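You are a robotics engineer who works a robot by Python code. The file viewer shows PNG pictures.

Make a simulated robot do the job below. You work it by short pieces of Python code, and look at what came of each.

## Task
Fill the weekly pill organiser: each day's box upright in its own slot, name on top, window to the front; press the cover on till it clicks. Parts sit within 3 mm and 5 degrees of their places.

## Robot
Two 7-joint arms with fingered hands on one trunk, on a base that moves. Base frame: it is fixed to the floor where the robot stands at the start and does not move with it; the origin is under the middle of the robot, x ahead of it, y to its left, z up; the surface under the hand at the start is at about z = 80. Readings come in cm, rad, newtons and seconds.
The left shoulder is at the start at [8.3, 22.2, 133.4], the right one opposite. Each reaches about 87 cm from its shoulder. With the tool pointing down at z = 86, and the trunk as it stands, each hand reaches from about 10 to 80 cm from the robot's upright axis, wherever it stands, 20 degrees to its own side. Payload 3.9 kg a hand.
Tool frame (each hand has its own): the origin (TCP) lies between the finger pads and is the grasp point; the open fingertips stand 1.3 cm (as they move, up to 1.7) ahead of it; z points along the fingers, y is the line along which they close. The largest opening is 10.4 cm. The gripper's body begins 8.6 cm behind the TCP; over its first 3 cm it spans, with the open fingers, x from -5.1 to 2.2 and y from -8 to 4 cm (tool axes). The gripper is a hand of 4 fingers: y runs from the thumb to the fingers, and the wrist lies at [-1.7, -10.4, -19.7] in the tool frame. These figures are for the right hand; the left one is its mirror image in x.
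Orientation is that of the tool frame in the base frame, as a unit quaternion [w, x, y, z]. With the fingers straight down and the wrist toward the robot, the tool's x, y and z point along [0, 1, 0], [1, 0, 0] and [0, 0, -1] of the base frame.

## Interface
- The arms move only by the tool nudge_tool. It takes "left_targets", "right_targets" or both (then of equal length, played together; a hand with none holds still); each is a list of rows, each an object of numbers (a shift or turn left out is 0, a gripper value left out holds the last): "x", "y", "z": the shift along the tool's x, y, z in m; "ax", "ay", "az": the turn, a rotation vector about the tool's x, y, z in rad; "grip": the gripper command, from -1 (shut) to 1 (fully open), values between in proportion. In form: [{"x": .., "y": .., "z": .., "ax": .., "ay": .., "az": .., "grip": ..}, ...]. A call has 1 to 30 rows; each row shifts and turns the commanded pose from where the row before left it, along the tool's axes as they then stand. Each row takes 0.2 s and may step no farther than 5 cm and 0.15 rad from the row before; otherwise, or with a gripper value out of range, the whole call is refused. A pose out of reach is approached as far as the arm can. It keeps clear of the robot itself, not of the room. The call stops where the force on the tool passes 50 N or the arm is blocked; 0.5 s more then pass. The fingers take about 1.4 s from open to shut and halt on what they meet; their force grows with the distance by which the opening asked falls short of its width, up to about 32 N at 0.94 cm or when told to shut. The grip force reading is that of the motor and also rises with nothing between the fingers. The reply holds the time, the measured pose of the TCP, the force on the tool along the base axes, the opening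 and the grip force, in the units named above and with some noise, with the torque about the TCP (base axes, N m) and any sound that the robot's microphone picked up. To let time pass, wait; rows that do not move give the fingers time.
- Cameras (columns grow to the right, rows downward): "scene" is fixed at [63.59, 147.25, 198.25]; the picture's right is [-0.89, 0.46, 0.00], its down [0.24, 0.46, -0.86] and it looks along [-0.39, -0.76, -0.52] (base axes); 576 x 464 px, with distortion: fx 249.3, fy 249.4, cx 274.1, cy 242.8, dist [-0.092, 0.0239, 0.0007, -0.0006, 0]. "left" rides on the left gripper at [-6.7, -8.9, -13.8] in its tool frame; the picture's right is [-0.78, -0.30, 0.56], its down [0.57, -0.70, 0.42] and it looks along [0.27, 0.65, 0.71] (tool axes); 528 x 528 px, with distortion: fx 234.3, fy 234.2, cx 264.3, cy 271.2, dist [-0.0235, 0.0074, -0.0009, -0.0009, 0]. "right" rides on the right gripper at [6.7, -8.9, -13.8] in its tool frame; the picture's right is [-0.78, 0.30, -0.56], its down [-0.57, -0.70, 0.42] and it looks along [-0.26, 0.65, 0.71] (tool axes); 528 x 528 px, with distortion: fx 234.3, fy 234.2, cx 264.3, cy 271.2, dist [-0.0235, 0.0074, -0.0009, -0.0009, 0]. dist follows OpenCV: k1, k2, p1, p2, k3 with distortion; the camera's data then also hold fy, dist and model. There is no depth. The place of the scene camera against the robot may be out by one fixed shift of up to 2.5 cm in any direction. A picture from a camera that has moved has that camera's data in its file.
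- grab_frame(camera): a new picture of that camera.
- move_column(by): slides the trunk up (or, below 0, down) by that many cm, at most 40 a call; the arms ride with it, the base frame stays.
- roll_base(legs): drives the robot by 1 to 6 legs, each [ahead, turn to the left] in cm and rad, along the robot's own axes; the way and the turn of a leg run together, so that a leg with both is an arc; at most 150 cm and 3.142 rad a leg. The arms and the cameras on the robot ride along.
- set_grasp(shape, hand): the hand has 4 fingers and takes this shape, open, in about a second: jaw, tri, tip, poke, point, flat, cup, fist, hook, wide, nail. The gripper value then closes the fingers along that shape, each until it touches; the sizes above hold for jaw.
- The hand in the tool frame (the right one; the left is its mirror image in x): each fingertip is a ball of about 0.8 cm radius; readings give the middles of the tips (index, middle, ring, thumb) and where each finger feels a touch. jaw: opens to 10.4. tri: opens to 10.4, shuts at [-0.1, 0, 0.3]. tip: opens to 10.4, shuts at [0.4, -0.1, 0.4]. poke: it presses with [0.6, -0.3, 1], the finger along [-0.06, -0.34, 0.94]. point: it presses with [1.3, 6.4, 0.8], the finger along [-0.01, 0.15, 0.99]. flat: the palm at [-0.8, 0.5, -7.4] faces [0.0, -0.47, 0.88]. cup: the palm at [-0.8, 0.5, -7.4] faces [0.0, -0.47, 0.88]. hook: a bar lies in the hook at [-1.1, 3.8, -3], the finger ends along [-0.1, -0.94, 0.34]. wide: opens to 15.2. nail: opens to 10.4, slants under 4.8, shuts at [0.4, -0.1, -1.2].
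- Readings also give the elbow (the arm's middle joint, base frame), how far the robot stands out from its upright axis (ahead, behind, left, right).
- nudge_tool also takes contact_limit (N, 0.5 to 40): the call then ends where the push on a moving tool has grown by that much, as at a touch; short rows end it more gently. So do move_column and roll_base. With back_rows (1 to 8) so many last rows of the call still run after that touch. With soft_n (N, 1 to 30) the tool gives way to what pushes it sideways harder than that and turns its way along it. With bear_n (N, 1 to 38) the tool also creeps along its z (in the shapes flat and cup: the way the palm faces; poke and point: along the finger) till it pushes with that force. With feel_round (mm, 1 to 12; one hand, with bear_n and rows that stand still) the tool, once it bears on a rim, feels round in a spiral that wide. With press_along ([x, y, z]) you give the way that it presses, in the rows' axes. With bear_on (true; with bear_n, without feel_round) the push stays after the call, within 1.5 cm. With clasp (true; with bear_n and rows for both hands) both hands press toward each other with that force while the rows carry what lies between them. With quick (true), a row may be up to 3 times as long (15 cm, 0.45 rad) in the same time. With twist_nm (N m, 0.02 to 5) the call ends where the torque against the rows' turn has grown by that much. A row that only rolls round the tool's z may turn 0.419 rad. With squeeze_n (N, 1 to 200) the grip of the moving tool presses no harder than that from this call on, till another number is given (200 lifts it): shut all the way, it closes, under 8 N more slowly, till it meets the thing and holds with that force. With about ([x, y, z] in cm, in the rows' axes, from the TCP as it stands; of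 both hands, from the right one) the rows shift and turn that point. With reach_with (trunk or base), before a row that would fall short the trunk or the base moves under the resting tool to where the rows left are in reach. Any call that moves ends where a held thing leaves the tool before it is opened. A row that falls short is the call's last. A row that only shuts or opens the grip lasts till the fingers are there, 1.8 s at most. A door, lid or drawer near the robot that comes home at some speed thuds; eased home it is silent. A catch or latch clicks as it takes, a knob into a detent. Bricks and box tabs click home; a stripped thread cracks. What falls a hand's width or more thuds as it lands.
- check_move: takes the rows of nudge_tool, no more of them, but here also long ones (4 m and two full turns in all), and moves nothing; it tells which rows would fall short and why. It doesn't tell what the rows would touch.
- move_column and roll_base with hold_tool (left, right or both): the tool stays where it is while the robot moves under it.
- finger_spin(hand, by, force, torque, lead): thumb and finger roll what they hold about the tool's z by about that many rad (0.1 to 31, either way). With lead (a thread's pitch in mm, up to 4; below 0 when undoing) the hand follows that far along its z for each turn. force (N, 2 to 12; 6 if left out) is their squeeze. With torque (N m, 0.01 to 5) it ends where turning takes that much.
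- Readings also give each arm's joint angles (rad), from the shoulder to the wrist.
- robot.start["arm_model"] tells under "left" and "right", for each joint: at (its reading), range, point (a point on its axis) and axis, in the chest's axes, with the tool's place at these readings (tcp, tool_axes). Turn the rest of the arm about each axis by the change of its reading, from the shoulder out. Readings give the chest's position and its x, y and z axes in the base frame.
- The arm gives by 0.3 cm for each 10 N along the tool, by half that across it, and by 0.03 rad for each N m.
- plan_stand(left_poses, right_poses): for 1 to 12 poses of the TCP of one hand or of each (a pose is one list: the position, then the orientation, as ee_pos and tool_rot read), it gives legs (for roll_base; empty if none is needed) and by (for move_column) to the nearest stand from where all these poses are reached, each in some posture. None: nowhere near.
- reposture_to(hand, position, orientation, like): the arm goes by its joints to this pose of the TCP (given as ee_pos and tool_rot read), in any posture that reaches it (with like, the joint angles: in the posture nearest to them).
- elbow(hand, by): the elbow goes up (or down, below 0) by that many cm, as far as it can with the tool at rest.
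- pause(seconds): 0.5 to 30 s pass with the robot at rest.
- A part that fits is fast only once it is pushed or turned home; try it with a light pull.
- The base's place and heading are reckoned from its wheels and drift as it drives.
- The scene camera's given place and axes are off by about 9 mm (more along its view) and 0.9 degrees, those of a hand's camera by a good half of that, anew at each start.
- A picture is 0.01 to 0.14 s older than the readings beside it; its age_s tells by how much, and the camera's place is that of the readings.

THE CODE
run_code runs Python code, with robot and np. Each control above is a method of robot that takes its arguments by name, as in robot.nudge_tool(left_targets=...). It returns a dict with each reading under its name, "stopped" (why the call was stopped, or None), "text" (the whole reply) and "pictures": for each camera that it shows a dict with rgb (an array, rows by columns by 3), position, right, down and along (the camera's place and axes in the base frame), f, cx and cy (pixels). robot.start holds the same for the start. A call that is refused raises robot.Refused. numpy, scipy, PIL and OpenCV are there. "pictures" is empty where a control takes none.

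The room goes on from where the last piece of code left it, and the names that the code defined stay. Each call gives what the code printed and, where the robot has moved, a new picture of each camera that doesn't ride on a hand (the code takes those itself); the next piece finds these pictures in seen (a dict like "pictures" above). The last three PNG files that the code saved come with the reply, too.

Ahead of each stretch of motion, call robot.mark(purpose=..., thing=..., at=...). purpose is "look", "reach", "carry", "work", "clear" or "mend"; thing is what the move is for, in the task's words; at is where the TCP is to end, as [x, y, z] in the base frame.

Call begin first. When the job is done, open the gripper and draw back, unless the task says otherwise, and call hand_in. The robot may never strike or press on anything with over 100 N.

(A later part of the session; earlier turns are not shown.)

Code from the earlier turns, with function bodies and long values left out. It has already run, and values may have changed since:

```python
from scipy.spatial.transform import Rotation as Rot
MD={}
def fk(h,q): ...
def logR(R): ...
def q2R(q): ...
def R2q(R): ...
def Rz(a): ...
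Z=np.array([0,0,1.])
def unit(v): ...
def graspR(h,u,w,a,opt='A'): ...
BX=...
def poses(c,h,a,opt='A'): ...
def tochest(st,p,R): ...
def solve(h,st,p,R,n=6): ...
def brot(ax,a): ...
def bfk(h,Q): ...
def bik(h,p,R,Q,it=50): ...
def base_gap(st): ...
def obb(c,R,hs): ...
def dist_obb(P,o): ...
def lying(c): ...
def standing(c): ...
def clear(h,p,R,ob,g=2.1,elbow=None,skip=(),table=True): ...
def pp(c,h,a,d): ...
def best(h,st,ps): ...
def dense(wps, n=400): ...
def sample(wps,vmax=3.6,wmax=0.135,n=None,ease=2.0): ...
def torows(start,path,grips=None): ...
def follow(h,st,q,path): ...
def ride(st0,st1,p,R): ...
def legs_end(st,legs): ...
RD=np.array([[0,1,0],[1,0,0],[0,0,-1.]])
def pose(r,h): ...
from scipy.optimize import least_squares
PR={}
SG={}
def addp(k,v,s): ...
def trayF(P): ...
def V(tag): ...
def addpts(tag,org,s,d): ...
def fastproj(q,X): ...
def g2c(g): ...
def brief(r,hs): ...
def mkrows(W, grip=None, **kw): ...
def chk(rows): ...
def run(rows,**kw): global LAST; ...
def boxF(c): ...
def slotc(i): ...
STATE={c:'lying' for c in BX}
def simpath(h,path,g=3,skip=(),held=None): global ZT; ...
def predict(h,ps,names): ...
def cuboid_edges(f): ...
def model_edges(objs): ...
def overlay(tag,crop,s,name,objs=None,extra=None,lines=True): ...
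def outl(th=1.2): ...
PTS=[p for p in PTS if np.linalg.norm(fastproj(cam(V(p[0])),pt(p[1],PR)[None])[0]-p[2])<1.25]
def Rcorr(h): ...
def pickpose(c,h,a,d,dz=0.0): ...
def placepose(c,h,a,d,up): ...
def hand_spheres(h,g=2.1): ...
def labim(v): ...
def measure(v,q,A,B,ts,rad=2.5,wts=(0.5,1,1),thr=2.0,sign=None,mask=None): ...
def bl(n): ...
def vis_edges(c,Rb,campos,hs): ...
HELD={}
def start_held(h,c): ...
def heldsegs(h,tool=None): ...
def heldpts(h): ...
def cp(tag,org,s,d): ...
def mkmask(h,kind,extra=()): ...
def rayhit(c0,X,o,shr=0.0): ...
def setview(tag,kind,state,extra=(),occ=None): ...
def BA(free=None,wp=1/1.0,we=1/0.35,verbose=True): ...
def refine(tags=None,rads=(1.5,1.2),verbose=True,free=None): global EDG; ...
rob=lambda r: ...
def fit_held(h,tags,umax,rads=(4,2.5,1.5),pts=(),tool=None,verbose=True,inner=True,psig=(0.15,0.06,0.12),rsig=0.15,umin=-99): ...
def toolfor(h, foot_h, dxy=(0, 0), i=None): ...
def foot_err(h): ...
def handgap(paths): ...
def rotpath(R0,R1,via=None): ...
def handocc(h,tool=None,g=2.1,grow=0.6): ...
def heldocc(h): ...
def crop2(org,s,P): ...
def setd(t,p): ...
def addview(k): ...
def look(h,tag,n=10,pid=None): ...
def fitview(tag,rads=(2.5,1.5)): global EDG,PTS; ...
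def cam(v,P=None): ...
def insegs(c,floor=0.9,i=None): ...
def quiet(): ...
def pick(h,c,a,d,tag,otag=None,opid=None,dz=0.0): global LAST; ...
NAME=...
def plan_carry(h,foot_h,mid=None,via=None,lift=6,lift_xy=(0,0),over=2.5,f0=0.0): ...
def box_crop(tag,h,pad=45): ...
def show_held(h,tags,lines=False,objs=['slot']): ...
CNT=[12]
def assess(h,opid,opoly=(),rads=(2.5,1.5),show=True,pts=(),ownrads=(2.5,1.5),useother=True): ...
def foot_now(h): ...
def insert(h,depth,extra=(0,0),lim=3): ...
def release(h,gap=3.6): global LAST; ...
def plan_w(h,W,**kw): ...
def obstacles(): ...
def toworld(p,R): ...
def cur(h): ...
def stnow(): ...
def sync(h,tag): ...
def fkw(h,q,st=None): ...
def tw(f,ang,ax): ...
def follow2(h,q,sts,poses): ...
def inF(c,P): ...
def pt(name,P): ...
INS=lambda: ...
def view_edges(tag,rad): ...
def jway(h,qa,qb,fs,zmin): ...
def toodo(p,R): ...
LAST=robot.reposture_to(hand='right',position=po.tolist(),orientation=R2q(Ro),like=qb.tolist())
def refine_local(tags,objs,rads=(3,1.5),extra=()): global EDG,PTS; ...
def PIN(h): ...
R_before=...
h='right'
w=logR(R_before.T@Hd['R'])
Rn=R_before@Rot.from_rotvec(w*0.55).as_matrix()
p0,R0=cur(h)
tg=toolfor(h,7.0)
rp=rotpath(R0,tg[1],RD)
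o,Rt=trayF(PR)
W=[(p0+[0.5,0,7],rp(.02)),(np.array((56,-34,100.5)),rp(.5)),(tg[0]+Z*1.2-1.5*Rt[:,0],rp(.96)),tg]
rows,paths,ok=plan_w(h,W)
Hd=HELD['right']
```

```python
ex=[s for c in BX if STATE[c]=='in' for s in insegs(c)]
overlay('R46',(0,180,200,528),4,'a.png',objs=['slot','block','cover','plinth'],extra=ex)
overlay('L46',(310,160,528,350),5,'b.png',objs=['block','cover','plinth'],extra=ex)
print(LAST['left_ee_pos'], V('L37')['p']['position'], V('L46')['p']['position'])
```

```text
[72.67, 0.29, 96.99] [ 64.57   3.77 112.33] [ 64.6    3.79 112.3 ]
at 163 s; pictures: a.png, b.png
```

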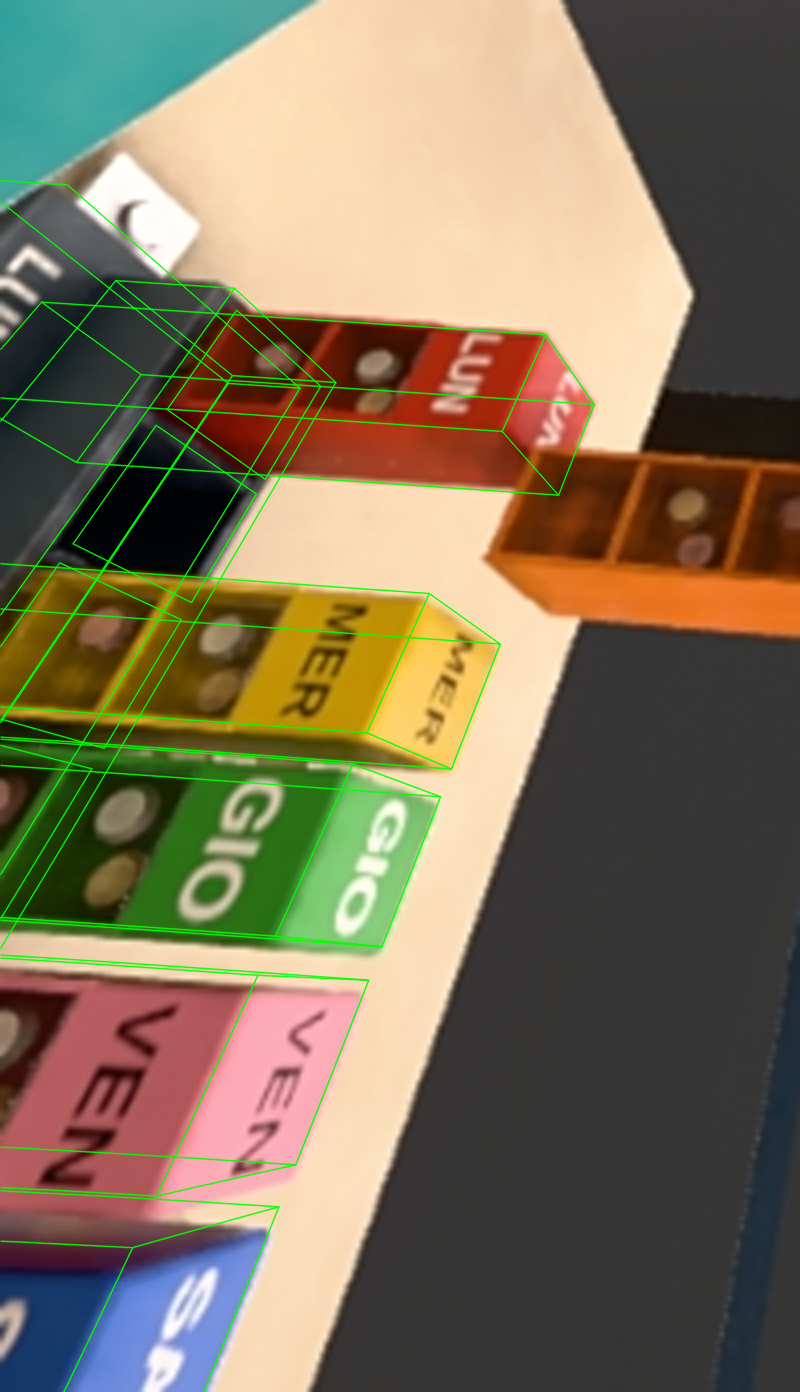

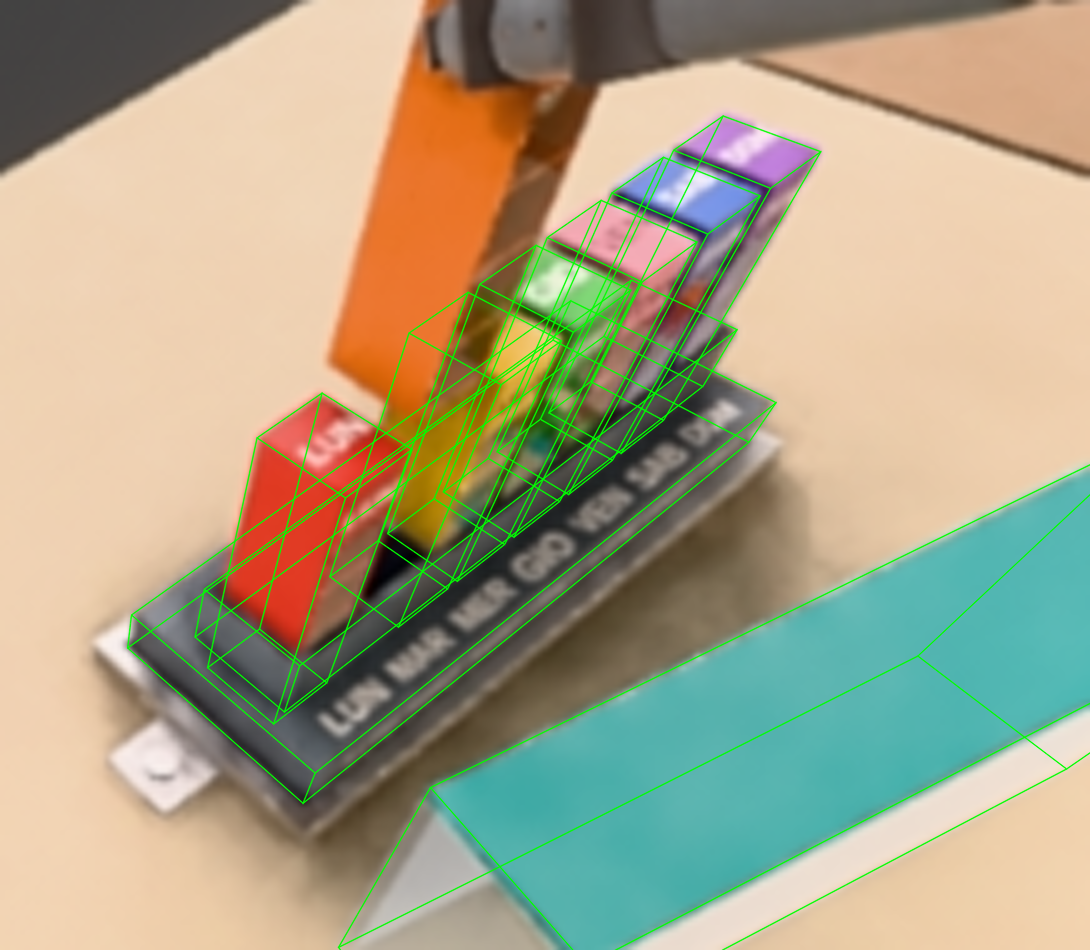

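```python
def joint(h,a,b,rads=(6,4,2.5,1.5),sig=(0.25,0.004),psig=(.12,.08,.12),usept=()):
    Hd=HELD[h]; v=V(a); keys=[f'v{a}_{i}' for i in range(6)]; hs=np.array([PR['L'],PR['W'],PR['H']])/2
    c0,R0=Hd['c'].copy(),Hd['R'].copy(); pin=R0.T@(Hd['pinT']-c0)
    def bp(x):
        Rb=R0@Rot.from_rotvec(x[3:6]).as_matrix(); pn=c0+R0@pin+R0@x[:3]; return pn-Rb@pin,Rb
    def setv(x): PR.update(zip(keys,map(float,x[6:]))); sync(h,a); return cur(h)
    x=np.r_[np.zeros(6),[PR[k] for k in keys]]; qb=cam(V(b)); ob=obstacles(); ob.pop('wall')
    for rad in rads:
        p,R=setv(x); c,Rb=bp(x); cw=p+R@c; Rw=R@Rb; M=[]; E=view_edges(a,min(rad,3))
        for t in (a,b):
            q=cam(V(t)); rr=rad if t==b else min(rad,2.5)
            for e0,e1,nv in vis_edges(cw,Rw,q['position'],hs):
                if nv==2: continue
                A,B=bl(e0),bl(e1); ln=np.linalg.norm(np.diff(fastproj(q,cw+np.array([A,B])@Rw.T),axis=0))
                if ln<7: continue
                ts=np.linspace(2.5/ln,1-2.5/ln,max(2,int(ln/2.5))); Xl=A+np.outer(ts,B-A); ok=np.ones(len(ts),bool)
                for k,o in ob.items(): ok&=~rayhit(q['position'],cw+Xl@Rw.T,o,-0.1)
                if not ok.any(): continue
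                tt,uv,nn=measure(V(t),q,cw+Rw@A,cw+Rw@B,ts[ok],rr,mask=V(t).get('hmask'),wts=(0.35,1,1))
                if len(tt):
                    Xl=A+np.outer(tt,B-A); X=cw+Xl@Rw.T; sg=np.sign(((fastproj(q,X+(cw-X)*0.05)-fastproj(q,X))*nn).sum(1)); nn=-nn*sg[:,None]
                    M.append((t,Xl,uv,nn,min(1,np.sqrt(5/len(tt))),PR['bias'+V(t)['h']]))
        EX=[(pt(e[1],PR)+np.outer(e[3],pt(e[2],PR)-pt(e[1],PR)),e[4],e[5],e[6]*(0.4 if e[1][0][0]=='I' else 1),e[7]) for e in E]
        def res(x,split=False):
            p,R=setv(x); c,Rb=bp(x); qa=cam(v); out=[]; sp=[]
            for t,Xl,uv,nn,w,bi in M:
                r=((fastproj(qa if t==a else qb,p+(c+Xl@Rb.T)@R.T)-uv)*nn).sum(1)+bi; out.append(rob(r/0.35)*w); sp.append((t,len(r),round(float(np.median(r)),2)))
            for (X,uv,nn,w,sil),e in zip(EX,E):
                r=((fastproj(qa,X)-uv)*nn).sum(1)+sil*PR['bias'+h]; out.append(rob(r/0.35)*w); sp.append((e[1][0],len(r),round(float(np.median(r)),2)))
            if split: return sp
            out.append((Rb.T@(Hd['pinT']-c)-Hd['pin0'])/np.array(psig)); out.append(x[3:6]/0.1); out.append(x[6:9]/sig[0]); out.append(x[9:]/sig[1])
            return np.concatenate(out)
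        x=least_squares(res,x,x_scale=[.1]*3+[.01]*3+[.1]*3+[.003]*3).x
    print(res(x,True)); setv(x); c,Rb=bp(x); Hd['c'],Hd['R']=c,Rb; Hd['pin']=Rb.T@(Hd['pinT']-c); print('view',x[6:].round(3),'pin',Hd['pin'].round(2)); foot_err(h)
for k,val in zip(range(3),(0.25,0.15,0.0)): PR[f'vR46_{k}']=val
joint('right','R46','L46')
show_held('right',['R46','L46'],True)
overlay('R46',(0,180,200,528),4,'a.png',objs=['slot','plinth'],extra=ex)
```

```text
[('R46', 41, -0.27), ('R46', 12, 0.27), ('R46', 8, 0.08), ('R46', 9, 0.05), ('R46', 48, -0.34), ('L46', 6, -0.24), ('L46', 26, 0.22), ('L46', 8, 0.05), ('L46', 2, -1.55), ('L46', 34, 0.25), ('L46', 5, 0.9), ('cover', 27, 0.04), ('slot', 6, -0.13), ('slot', 12, -0.3), ('slot', 10, -0.17), ('Ired', 13, -0.17), ('Ired', 25, 0.55), ('Ired', 7, -0.16), ('Iyellow', 9, -0.7), ('Iyellow', 27, -0.22), ('Igreen', 31, 0.8), ('Igreen', 13, -0.2), ('Igreen', 2, 0.15), ('Iblue', 14, 0.06), ('Iblue', 2, -0.19), ('Ipink', 17, -0.41), ('Ipink', 29, 0.22), ('Ipink', 3, 0.3), ('plinth', 6, 0.25)]
view [ 0.268  0.142 -0.008  0.005  0.    -0.004] pin [ 3.86 -0.05  0.19]
foot-slot (tray axes) [0.19 0.25 6.65] tilt deg [ 0.9  0.  -2.4]
R46 crop (75, 245, 318, 388) 4
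L46 crop (329, 92, 487, 288) 5
at 163 s; pictures: right.png, left.png, a.png
```

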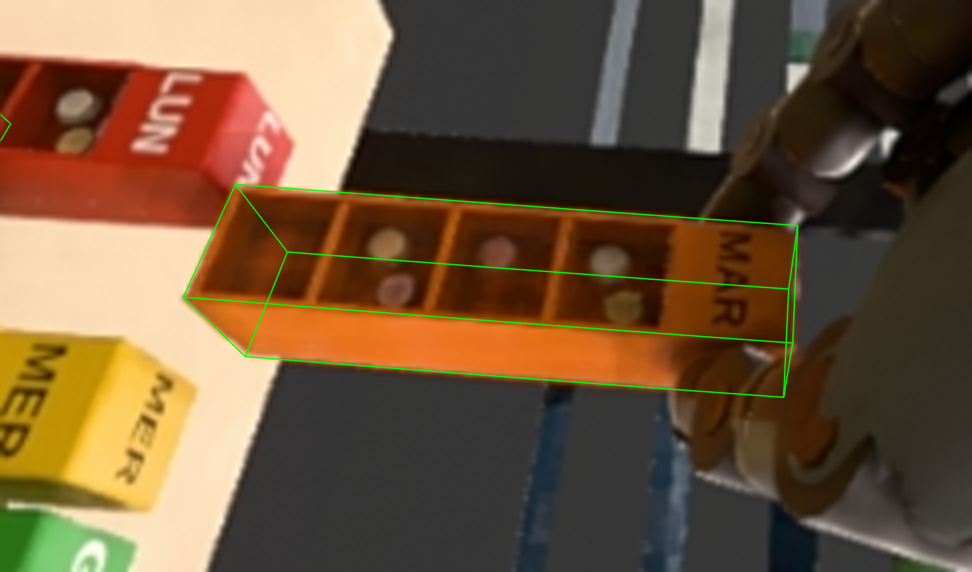

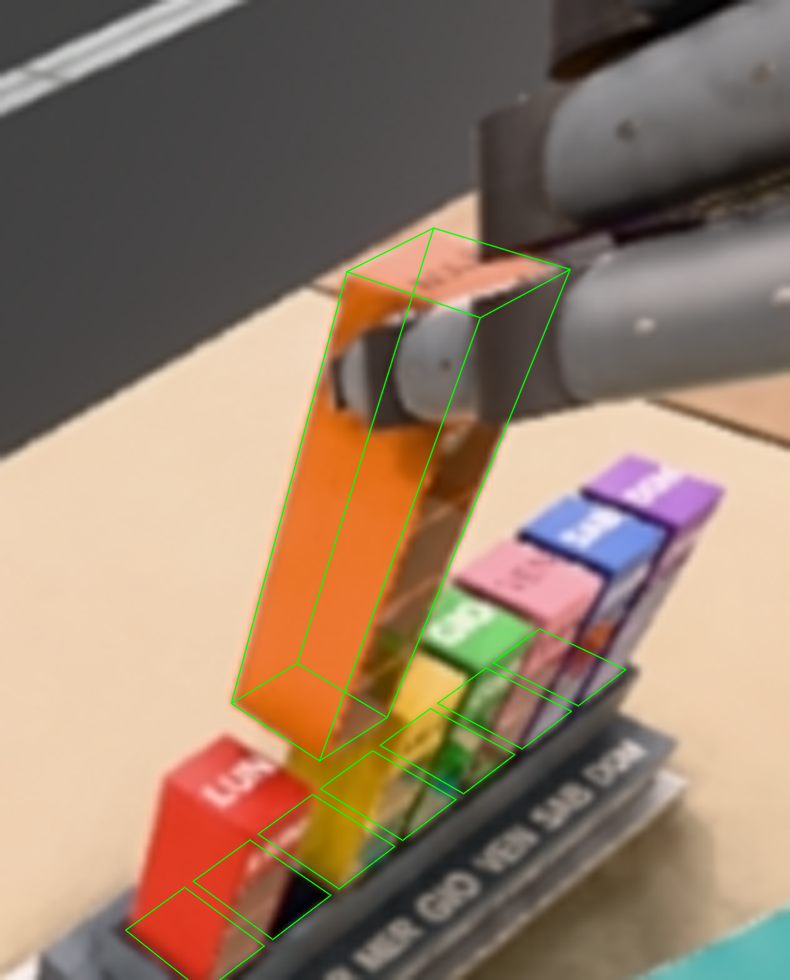

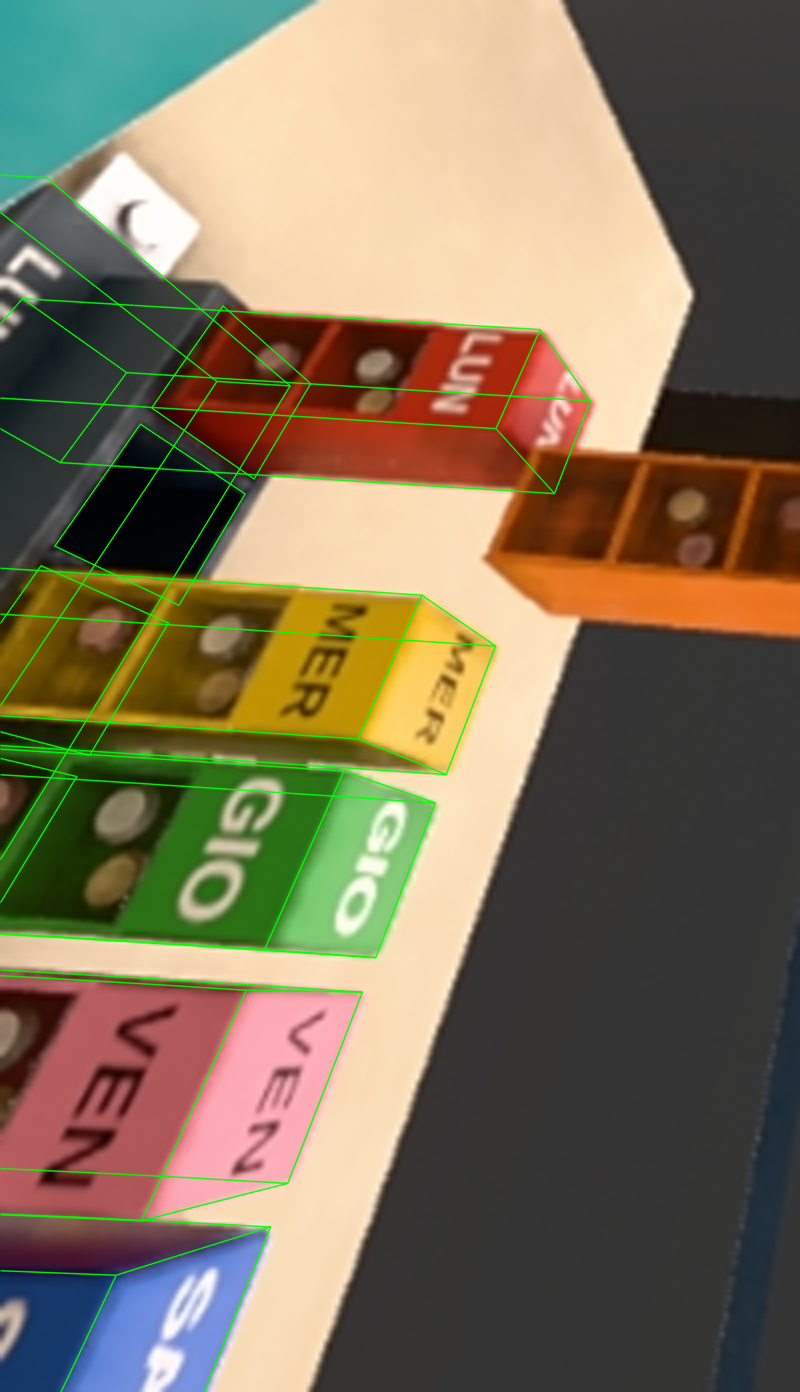

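```python
h='right'; p,R=cur(h); t2=toolfor(h,0.4)
hs=[6.6,6.45,6.1,5.6,4.9,4.2,3.5,2.8,2.1,1.5,1.0,0.65,0.4]
path=[]
for k,hh in enumerate(hs):
    t=toolfor(h,hh)
    if k==0: t=(t[0]*.65+p*.35, R@Rot.from_rotvec(logR(R.T@t[1])*0.65).as_matrix())
    path.append(t)
rows={h+'_targets':torows((p,R),path)}
print('clear',clear(h,*t2,obstacles(),2.0)); handgap({h:path})
if chk(rows):
    robot.mark(purpose='carry',thing=NAME['orange']+' into its slot',at=t2[0].round(1).tolist())
    run(rows,contact_limit=3); foot_err(h)
    a,b=assess(h,'L37',show=False); joint(h,a,b,rads=(4,2.5,1.5)); show_held(h,[a,b],True)
```

```text
clear [(2.4, 'yellow', 4), (2.5, 'red', 0), (3.2, 'green', 4)]
hand gap 11.4 at 9
CHECK 13 rows: every row is in reach
t 166.6 stopped: None
  right pos [71.45, -17.9, 94.9] F [0.4, -0.7, 0.2] gap 1.92 gf 12.1 tips [0.86, 1.33, 0.36] [0.05, -1.87, 0.22] q [0.63, 0.46, -0.98, 1.21, -0.9, 0.03, 0.68] elb [23.31, -42.99, 110.07]
  > right_touch: [[0.7, 0.9, 0.36], -, -, [0.14, -1.21, 0.27]]
  > right joints allow a turn about the tool's z of: [0.524, -2.793]
foot-slot (tray axes) [-0.1   0.01  0.61] tilt deg [-0.  -0.4 -0.1]
R47 edges 170 view corr [ 0.111  0.118 -0.095  0.002  0.004 -0.001]
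foot-slot (tray axes) [-0.04  0.13  0.39] tilt deg [ 0.1 -0.  -0. ]
fit [('R47', 10, -0.13), ('R47', 12, -0.22), ('R47', 38, -0.14), ('R47', 3, -0.24), ('R47', 8, -0.59), ('R47', 55, -0.94), ('L47', 5, 0.08), ('L47', 13, 0.45), ('L47', 6, -0.01), ('L47', 5, -0.05), ('L47', 2, 0.29), ('L47', 12, -0.31), ('L47', 3, 0.1), ('L47', 5, -0.83)] 
 dx [-0.05 -0.02 -0.14] drot deg [ 2.   0.6 -0.3] pin [ 3.91 -0.02  0.33] pin0 [3.9 0.  0.2]
foot-slot (tray axes) [0.   0.16 0.34] tilt deg [0.4 0.5 2. ]
[('R47', 11, 0.01), ('R47', 12, 0.09), ('R47', 4, -0.22), ('R47', 8, 0.09), ('R47', 53, -0.45), ('L47', 5, -0.19), ('L47', 13, 0.2), ('L47', 6, -0.11), ('L47', 5, 0.12), ('L47', 3, -0.06), ('cover', 24, 0.03), ('Ired', 25, -0.86), ('Ired', 5, -0.99), ('Iyellow', 10, -0.55), ('Igreen', 7, 2.25), ('Igreen', 13, -0.28), ('Iblue', 9, 0.14), ('Ipink', 16, -0.08), ('Ipink', 13, 0.61)]
view [ 0.249  0.198 -0.119  0.005  0.003  0.   ] pin [3.87 0.01 0.17]
foot-slot (tray axes) [0.02 0.26 0.39] tilt deg [0.6 0.1 1.5]
R47 crop (74, 245, 318, 389) 4
L47 crop (321, 153, 462, 322) 6
at 167 s; pictures: scene, right.png, left.png
```

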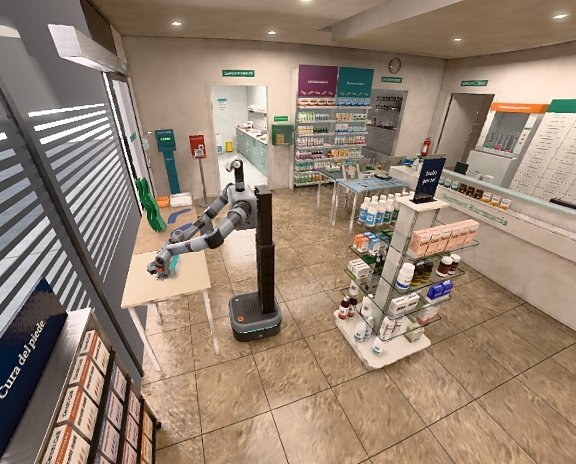

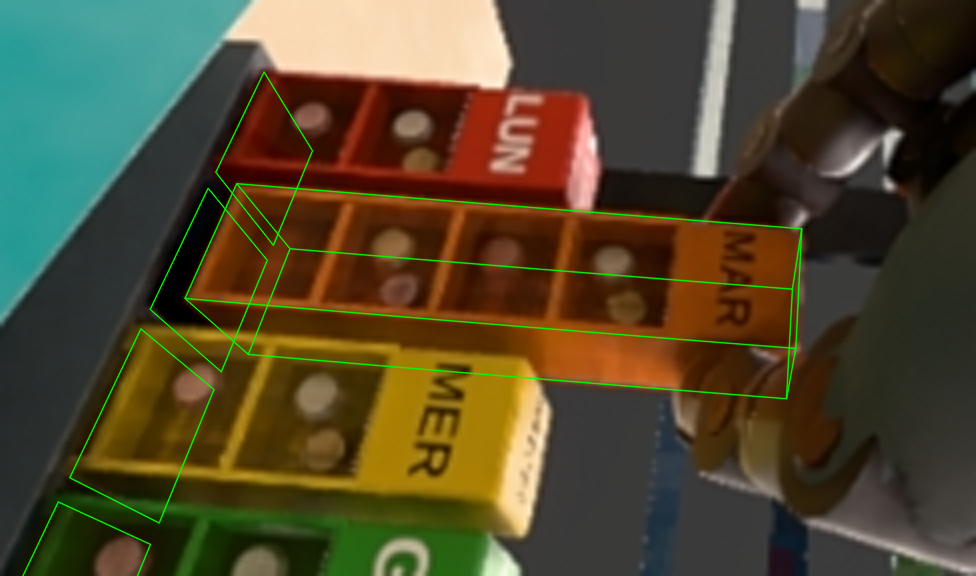

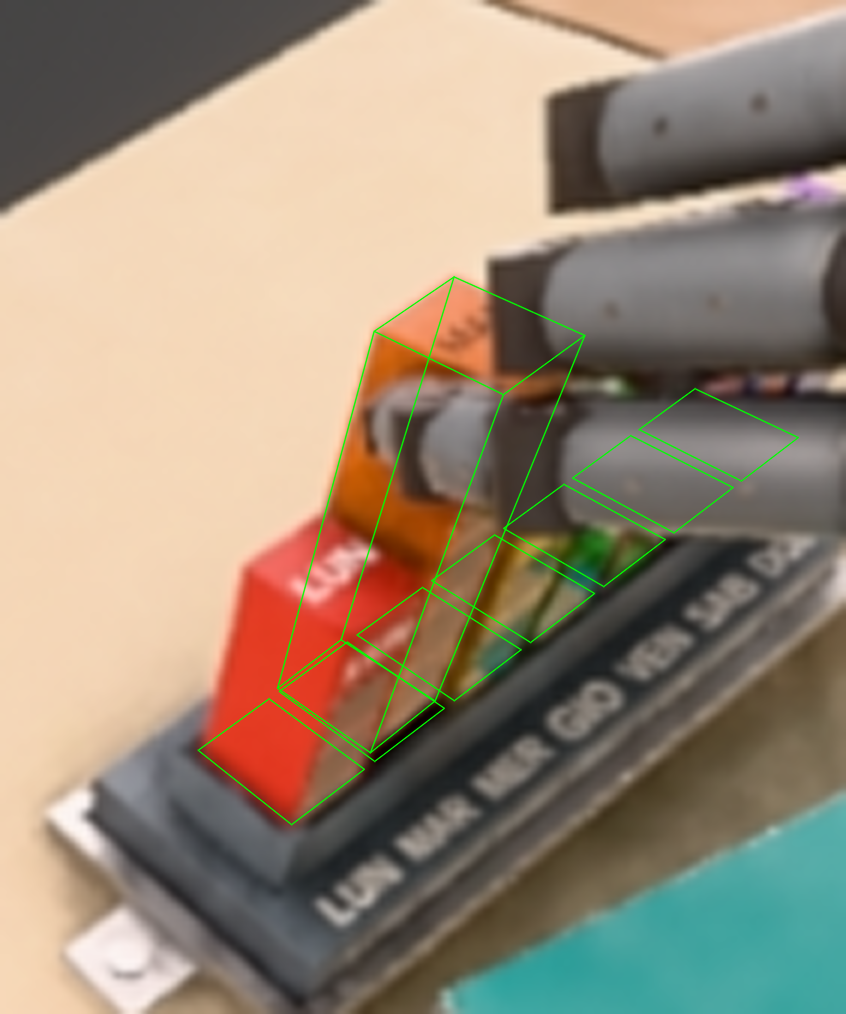

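```python
insert('right',1.55,extra=(0.04,0.09))
```

```text
end clearance [(0.4, 'yellow', 4), (0.5, 'red', 0), (1.7, 'green', 5)]
t 168.9 stopped: None
  right pos [71.39, -18.25, 92.78] F [-1.0, 0.2, -1.0] gap 1.91 gf 12.1 tips [0.86, 1.33, 0.36] [0.05, -1.87, 0.22] q [0.57, 0.38, -0.88, 1.14, -0.92, 0.09, 0.58] elb [22.49, -41.23, 107.81]
  > right_touch: [[0.75, 0.9, 0.35], -, -, [0.16, -1.38, 0.29]]
  > right joints allow a turn about the tool's z of: [0.349, -2.967]
foot-slot (tray axes) [-0.21 -0.33 -1.51] tilt deg [0.4 0.1 1.4]
R48 crop (74, 245, 318, 389) 4
L48 crop (323, 166, 461, 329) 7
at 169 s; pictures: scene, right.png, left.png
```

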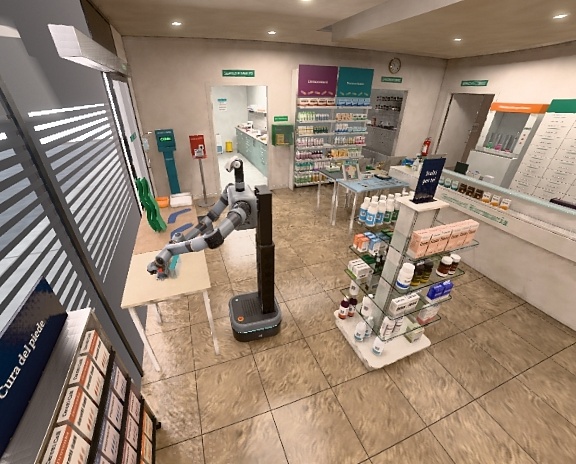

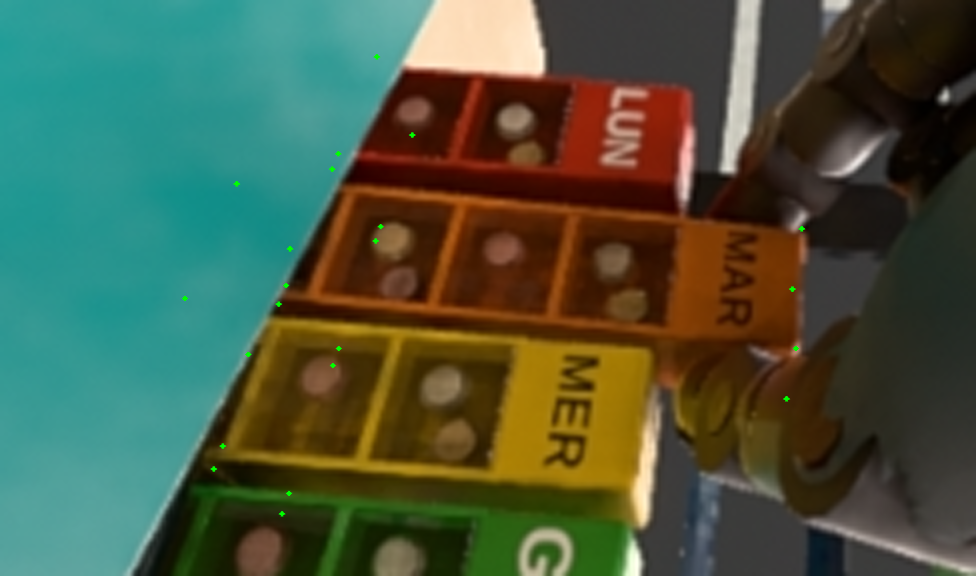

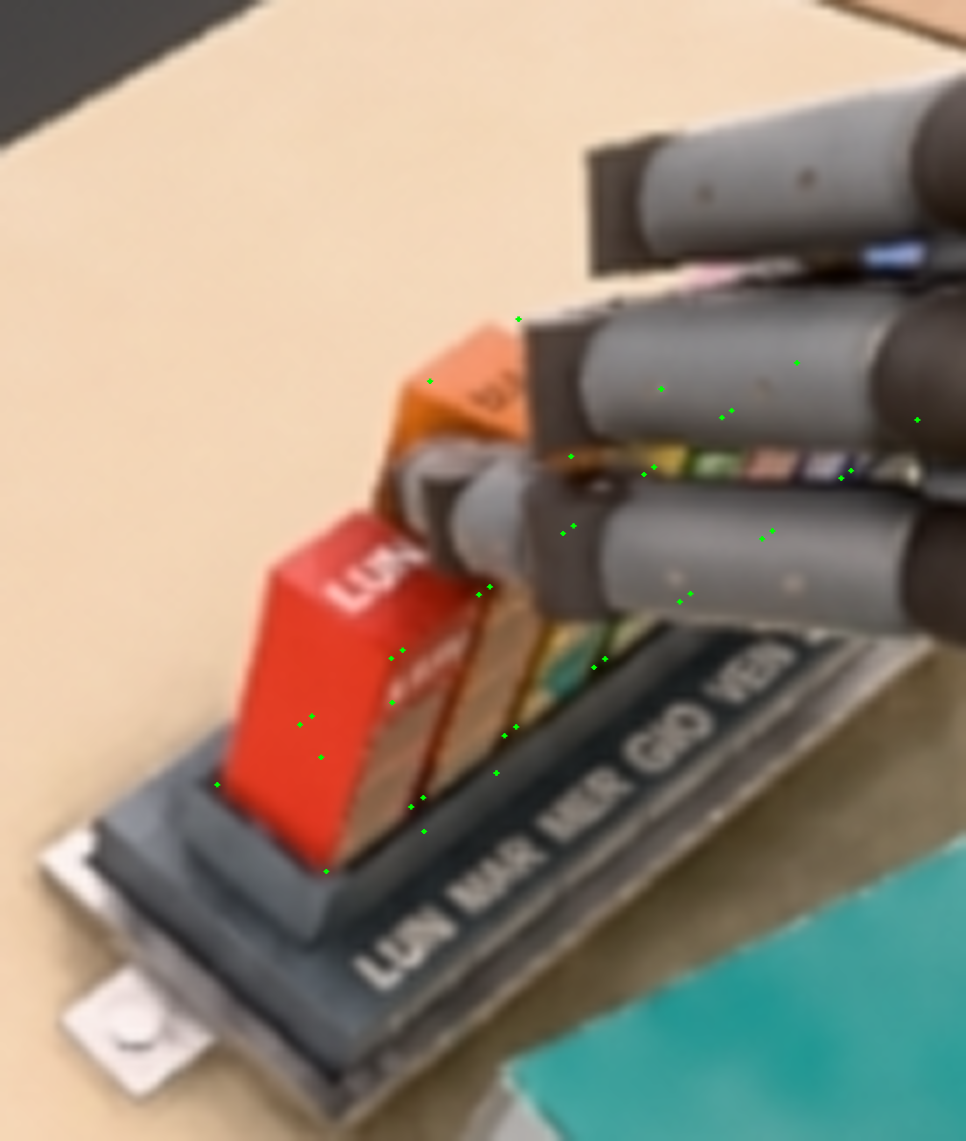

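```python
release('right',3.1)
CNT[0]+=1; n=CNT[0]; look('right','R%d'%n,6); look('left','L%d'%n,6,pid='L37'); print(n)
for i in range(6): PR[f'vR{n}_{i}']=PR[f'vR47_{i}']
sync('right','R%d'%n)
overlay('R%d'%n,(60,200,330,420),4,'a.png',objs=[],extra=insegs('orange'))
overlay('L%d'%n,(310,140,528,350),5,'b.png',objs=[],extra=insegs('orange'))
```

```text
t 170.3 stopped: None
  right pos [71.4, -18.25, 92.8] F [-0.1, 1.2, 0.7] gap 3.25 gf 0.0 tips [0.91, 2.17, 0.37] [-0.01, -2.56, 0.13] q [0.57, 0.38, -0.88, 1.14, -0.92, 0.09, 0.58] elb [22.49, -41.23, 107.81]
  > left_mean force: [0.01, -0.2, 0.14]
  > right_mean force: [0.29, 0.16, -0.02]
  > right joints allow a turn about the tool's z of: [0.349, -2.967]
49
at 170 s; pictures: scene, a.png, b.png
```

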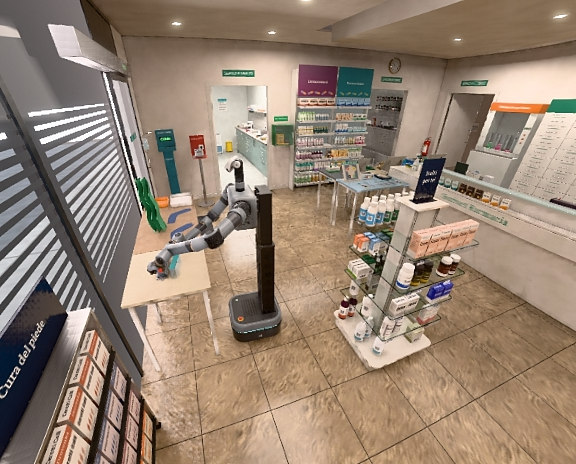

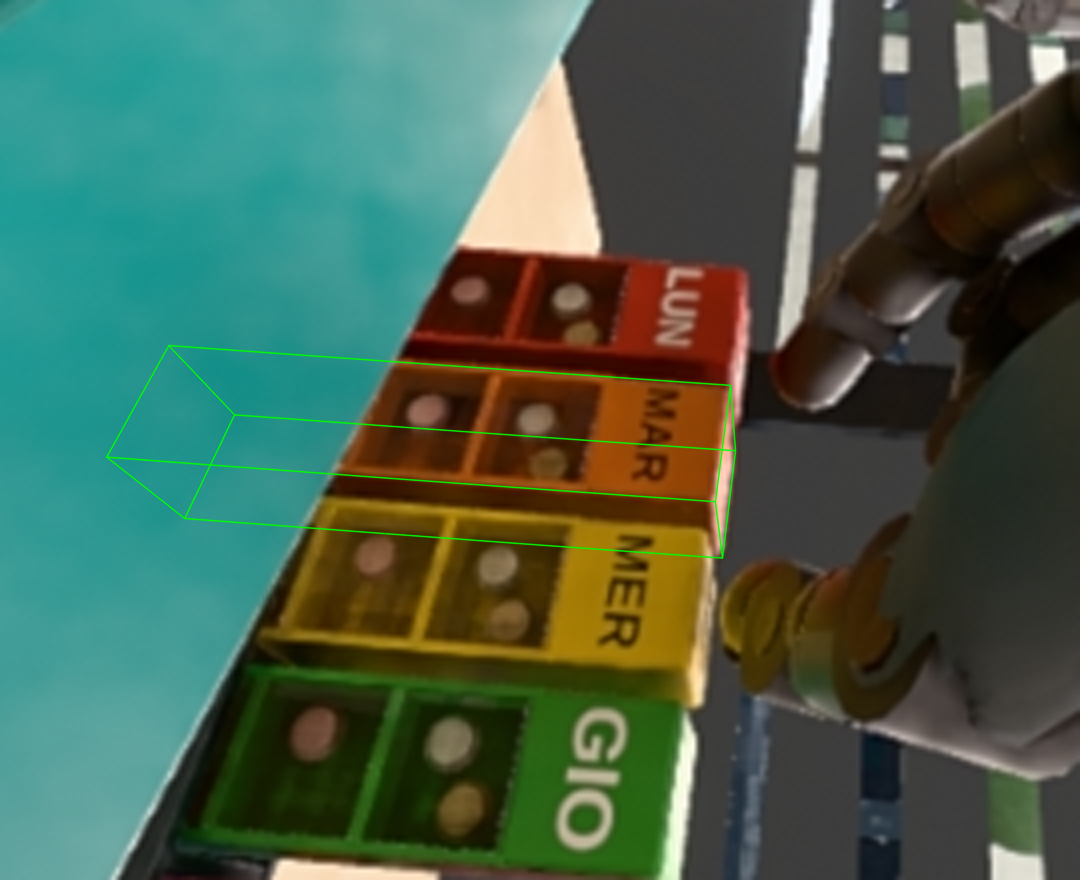

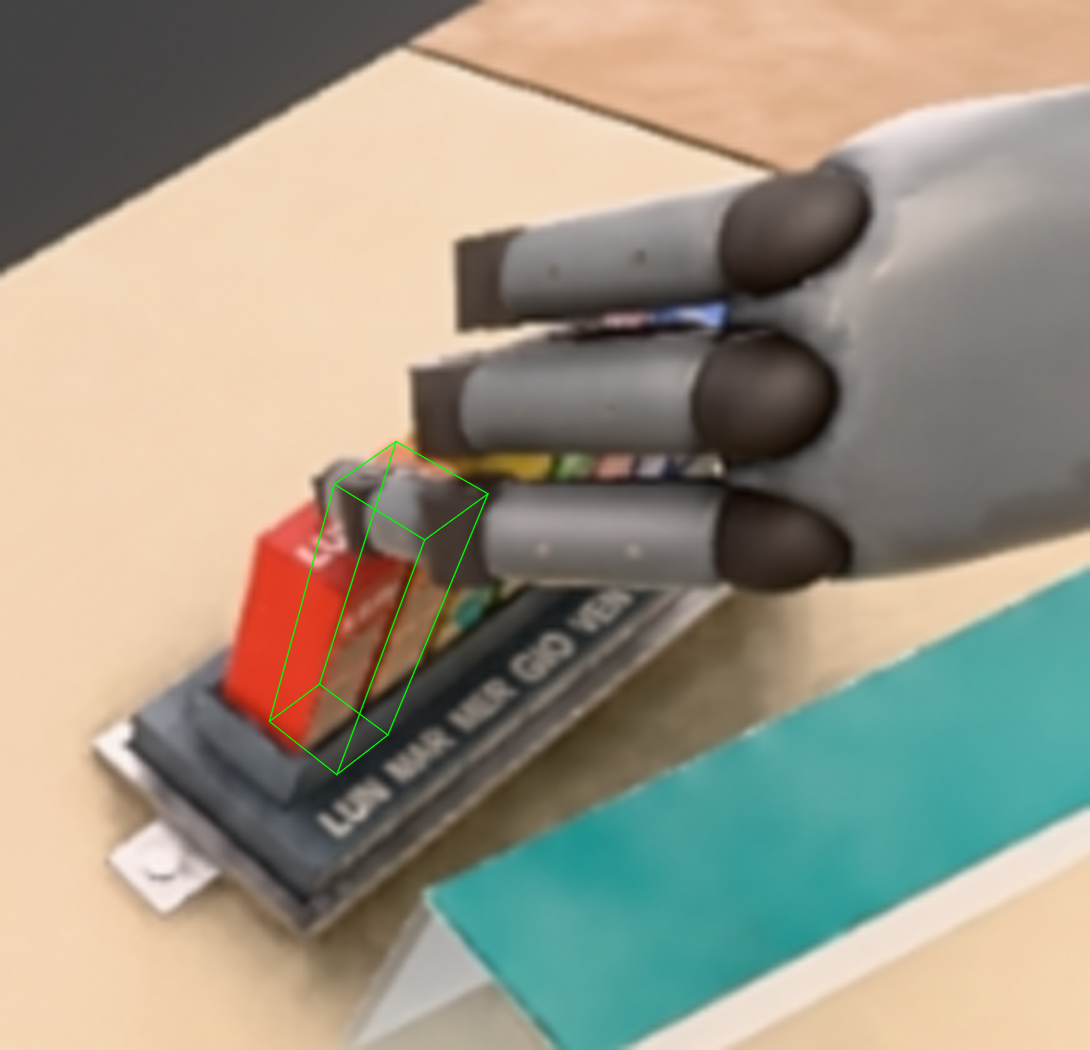

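```python
print({k:round(PR[k],3) for k in ['cx','cy','ca','cW','cL','cH','zt','th','ph','sd','sw','wall','pitch']}, {k:SG[k] for k in ['cx','cy','ca','cW','cL','cH']})
o,Rt=trayF(PR); print(o,Rt.round(3)); print(RD)
h='right'
def covtool(c,yaw,ztop,depth=2.2,xo=-0.5):
    R=Rz(yaw)@RD; return np.array([c[0],c[1],ztop-depth])-R[:,0]*xo,R
ta=np.arctan2(Rt[1,0],Rt[0,0])
G=covtool((PR['cx'],PR['cy']),PR['ca'],PR['zt']+PR['cH']); U=covtool(o,ta,92.2+PR['cH']); D=covtool(o,ta,PR['zt']+PR['ph']+PR['cH'])
for ps in (G,(G[0]+Z*12,G[1]),U,D): 
    m,q,e=best(h,stnow(),ps); print(ps[0].round(1),round(m,2),q.round(2),e.round(0))
print(MD[h]['rg'].round(2).tolist()); print(cur('left'))
print([ (p[0],p[1]) for p in PTS if p[1][0]=='cover'])
```

```text
{'cx': 60.749, 'cy': -18.548, 'ca': -0.35, 'cW': 3.975, 'cL': 19.015, 'cH': 8.97, 'zt': 80.13, 'th': 4.766, 'ph': 2.44, 'sd': 2.656, 'sw': 2.268, 'wall': 0.3, 'pitch': 2.598} {'cx': (60.8, 3.0), 'cy': (-18.7, 3.0), 'ca': (-0.3490658503988659, 0.2), 'cW': (4.0, 1.0), 'cL': (19.5, 1.0), 'cH': (9.1, 1.0)}
[ 70.60266888 -23.22959099  80.12955377] [[ 0.99   0.143  0.   ]
 [-0.143  0.99   0.   ]
 [ 0.     0.     1.   ]]
[[ 0.  1.  0.]
 [ 1.  0.  0.]
 [ 0.  0. -1.]]
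[ 60.9 -18.1  86.9] 0.77 [ 0.93  0.46 -1.45  1.51  0.34 -1.24  1.67] [ 29. -42. 115.]
[ 60.9 -18.1  98.9] 0.8 [ 1.67  0.59 -1.76  1.5  -2.06  1.06 -1.51] [ 34. -41. 136.]
[ 70.7 -22.7  99. ] 0.89 [ 1.12  0.53 -1.25  1.4   0.65 -1.11  1.18] [ 32. -43. 121.]
[ 70.7 -22.7  89.3] 0.81 [ 1.41  0.41 -1.76  0.88 -1.95  0.65 -2.11] [ 35. -38. 127.]
[[-1.15, 2.97], [-0.4, 2.57], [-2.57, 2.57], [0.03, 2.51], [-2.86, 2.86], [-2.01, 2.01], [-3.0, 3.0]]
(array([72.27821042,  0.23686591, 96.99      ]), array([[ 0.36451588,  0.91372878, -0.17952126],
       [ 0.82790639, -0.40625221, -0.38669128],
       [-0.42626186, -0.00767168, -0.90456728]]))
[('L2', ('cover', 1, 1, 1)), ('L2', ('cover', -1, 1, 1)), ('L0', ('cover', 1, 1, 1)), ('L0', ('cover', -1, 1, 1)), ('L0', ('cover', -1, 1, 0)), ('R0', ('cover', 1, 1, 1)), ('R0', ('cover', -1, 1, 1)), ('R0', ('cover', -1, -1, 1)), ('R0', ('cover', 1, -1, 1)), ('R0', ('cover', -1, -1, 0)), ('L3', ('cover', 1, 1, 1)), ('L3', ('cover', -1, 1, 1)), ('L3', ('cover', 1, 1, 0)), ('L3', ('cover', -1, 1, 0)), ('L23', ('cover', 1, 1, 1)), ('L23', ('cover', -1, 1, 1)), ('L23', ('cover', 1, 1, 0)), ('L23', ('cover', -1, 1, 0)), ('L37', ('cover', 1, 1, 1)), ('L37', ('cover', -1, 1, 1)), ('L37', ('cover', 1, 1, 0)), ('L37', ('cover', -1, 1, 0))]
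at 170 s; pictures: none, as the robot has not moved
```

```python
p0,R0=cur(h); rp=rotpath(R0,G[1]); print('rot',np.linalg.norm(logR(R0.T@G[1])))
pre=(G[0]+Z*7.0,G[1])
W=[(p0+[-0.2,0,3.5],rp(.02)),(np.array((66,-18.5,98.)),rp(.5)),(pre[0]+[0.3,0,1.5],rp(.95)),pre]
rows,paths=mkrows({h:W},vmax=3.8,wmax=0.146); simpath(h,paths[h],3.2); handgap(paths); chk(rows)
Q,E,_,_=follow(h,stnow(),np.array(LAST[h+'_joint angles']),paths[h]); ob=obstacles()
print([clear(h,*ps,ob,3.2,e)[0] for ps,e in zip(paths[h],E)])
# the rest
rest=[pre,G,(G[0]+Z*12.5,G[1]),U,D]; pth=sample(rest); Q2,E2,wst,err=follow(h,stnow(),Q[-1],pth); print(wst,err,Q2[-1].round(2)); handgap({h:pth})
full={h+'_targets':torows(cur(h),[W[0],W[1],W[2]]+rest)}
print(robot.check_move(**full)['text'])
```

```text
rot 1.791062316371356
right sim worst margin (np.float64(0.53), 6, 13) err 0.0 q [ 0.6  0.3 -0.9  1.6  0.  -1.5  1.2] elbow [ 24. -38. 108.] clear ((1.1, 'yellow', 4), 0)
hand gap 11.6 at 1
CHECK 15 rows: every row is in reach
[(1.1, 'yellow', 4), (3.7, 'yellow', 4), (4.5, 'yellow', 4), (4.9, 'yellow', 4), (5.5, 'yellow', 4), (6.1, 'yellow', 4), (6.6, 'orange', 0), (6.7, 'orange', 0), (6.9, 'orange', 0), (6.8, 'cover', 4), (6.5, 'cover', 4), (6.0, 'cover', 4), (5.4, 'cover', 4), (4.4, 'cover', 0), (3.6, 'cover', 0)]
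(np.float64(0.43), 6, 6) 0.0 [ 0.88  0.31 -1.07  1.14  0.37 -1.01  1.04]
hand gap 11.9 at 6
every row is in reach
right fingertips at the last pose, as now bent (base frame): [[73.2, -22.1, 89.3], [70.3, -23.7, 94.4], [69.8, -25.6, 95.2], [68.4, -22.4, 89.5]]
at 170 s; pictures: scene
```

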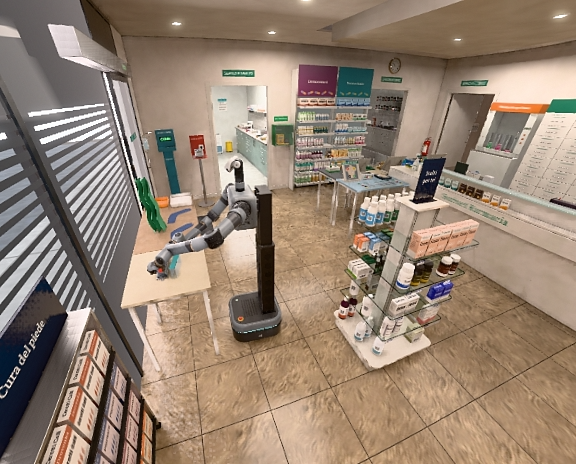

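```python
rows,paths=mkrows({h:W},vmax=3.8,wmax=0.146,grip={h:{3:1.0}})
robot.mark(purpose='reach',thing='cover',at=G[0].round(1).tolist())
run(rows)
if not LAST['stopped']:
    LAST=robot.set_grasp(shape='jaw',hand='right'); brief(LAST,['right']); print(LAST['right_fingertips'])
    look('right','R50'); look('left','L50',pid='L37'); CNT[0]=50
    setview('R50','open',STATE)
    overlay('R50',(0,0,528,528),2,'a.png',objs=['cover','plinth','block'],extra=[s for c in BX for s in insegs(c)],lines=False)
    overlay('L50',(228,100,528,528),3,'b.png',objs=['cover','plinth','block'],lines=False)
```

```text
t 173.8 stopped: None
  right pos [61.06, -18.01, 94.09] F [0.6, 0.8, 0.3] gap 9.38 gf 0.1 tips [1.19, 5.56, 0.36] [-0.04, -5.96, 0.08] q [0.76, 0.4, -1.1, 1.65, 0.21, -1.47, 1.38] elb [26.33, -41.06, 111.28]
  > right joints allow a turn about the tool's z of: [1.222, -2.618]
t 174.7 stopped: None
  right pos [61.08, -18.01, 94.08] F [-0.7, -0.3, 0.8] gap 9.28 gf 0.2 tips [1.18, 5.91, 0.31] [-0.04, -5.96, 0.08] q [0.76, 0.4, -1.11, 1.64, 0.21, -1.46, 1.38] elb [26.33, -41.06, 111.28]
[[1.18, 5.91, 0.31], [-1.04, 5.2, 0.51], [-3.44, 5.44, 0.22], [-0.04, -5.96, 0.08]]
at 177 s; pictures: scene, a.png, b.png
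```

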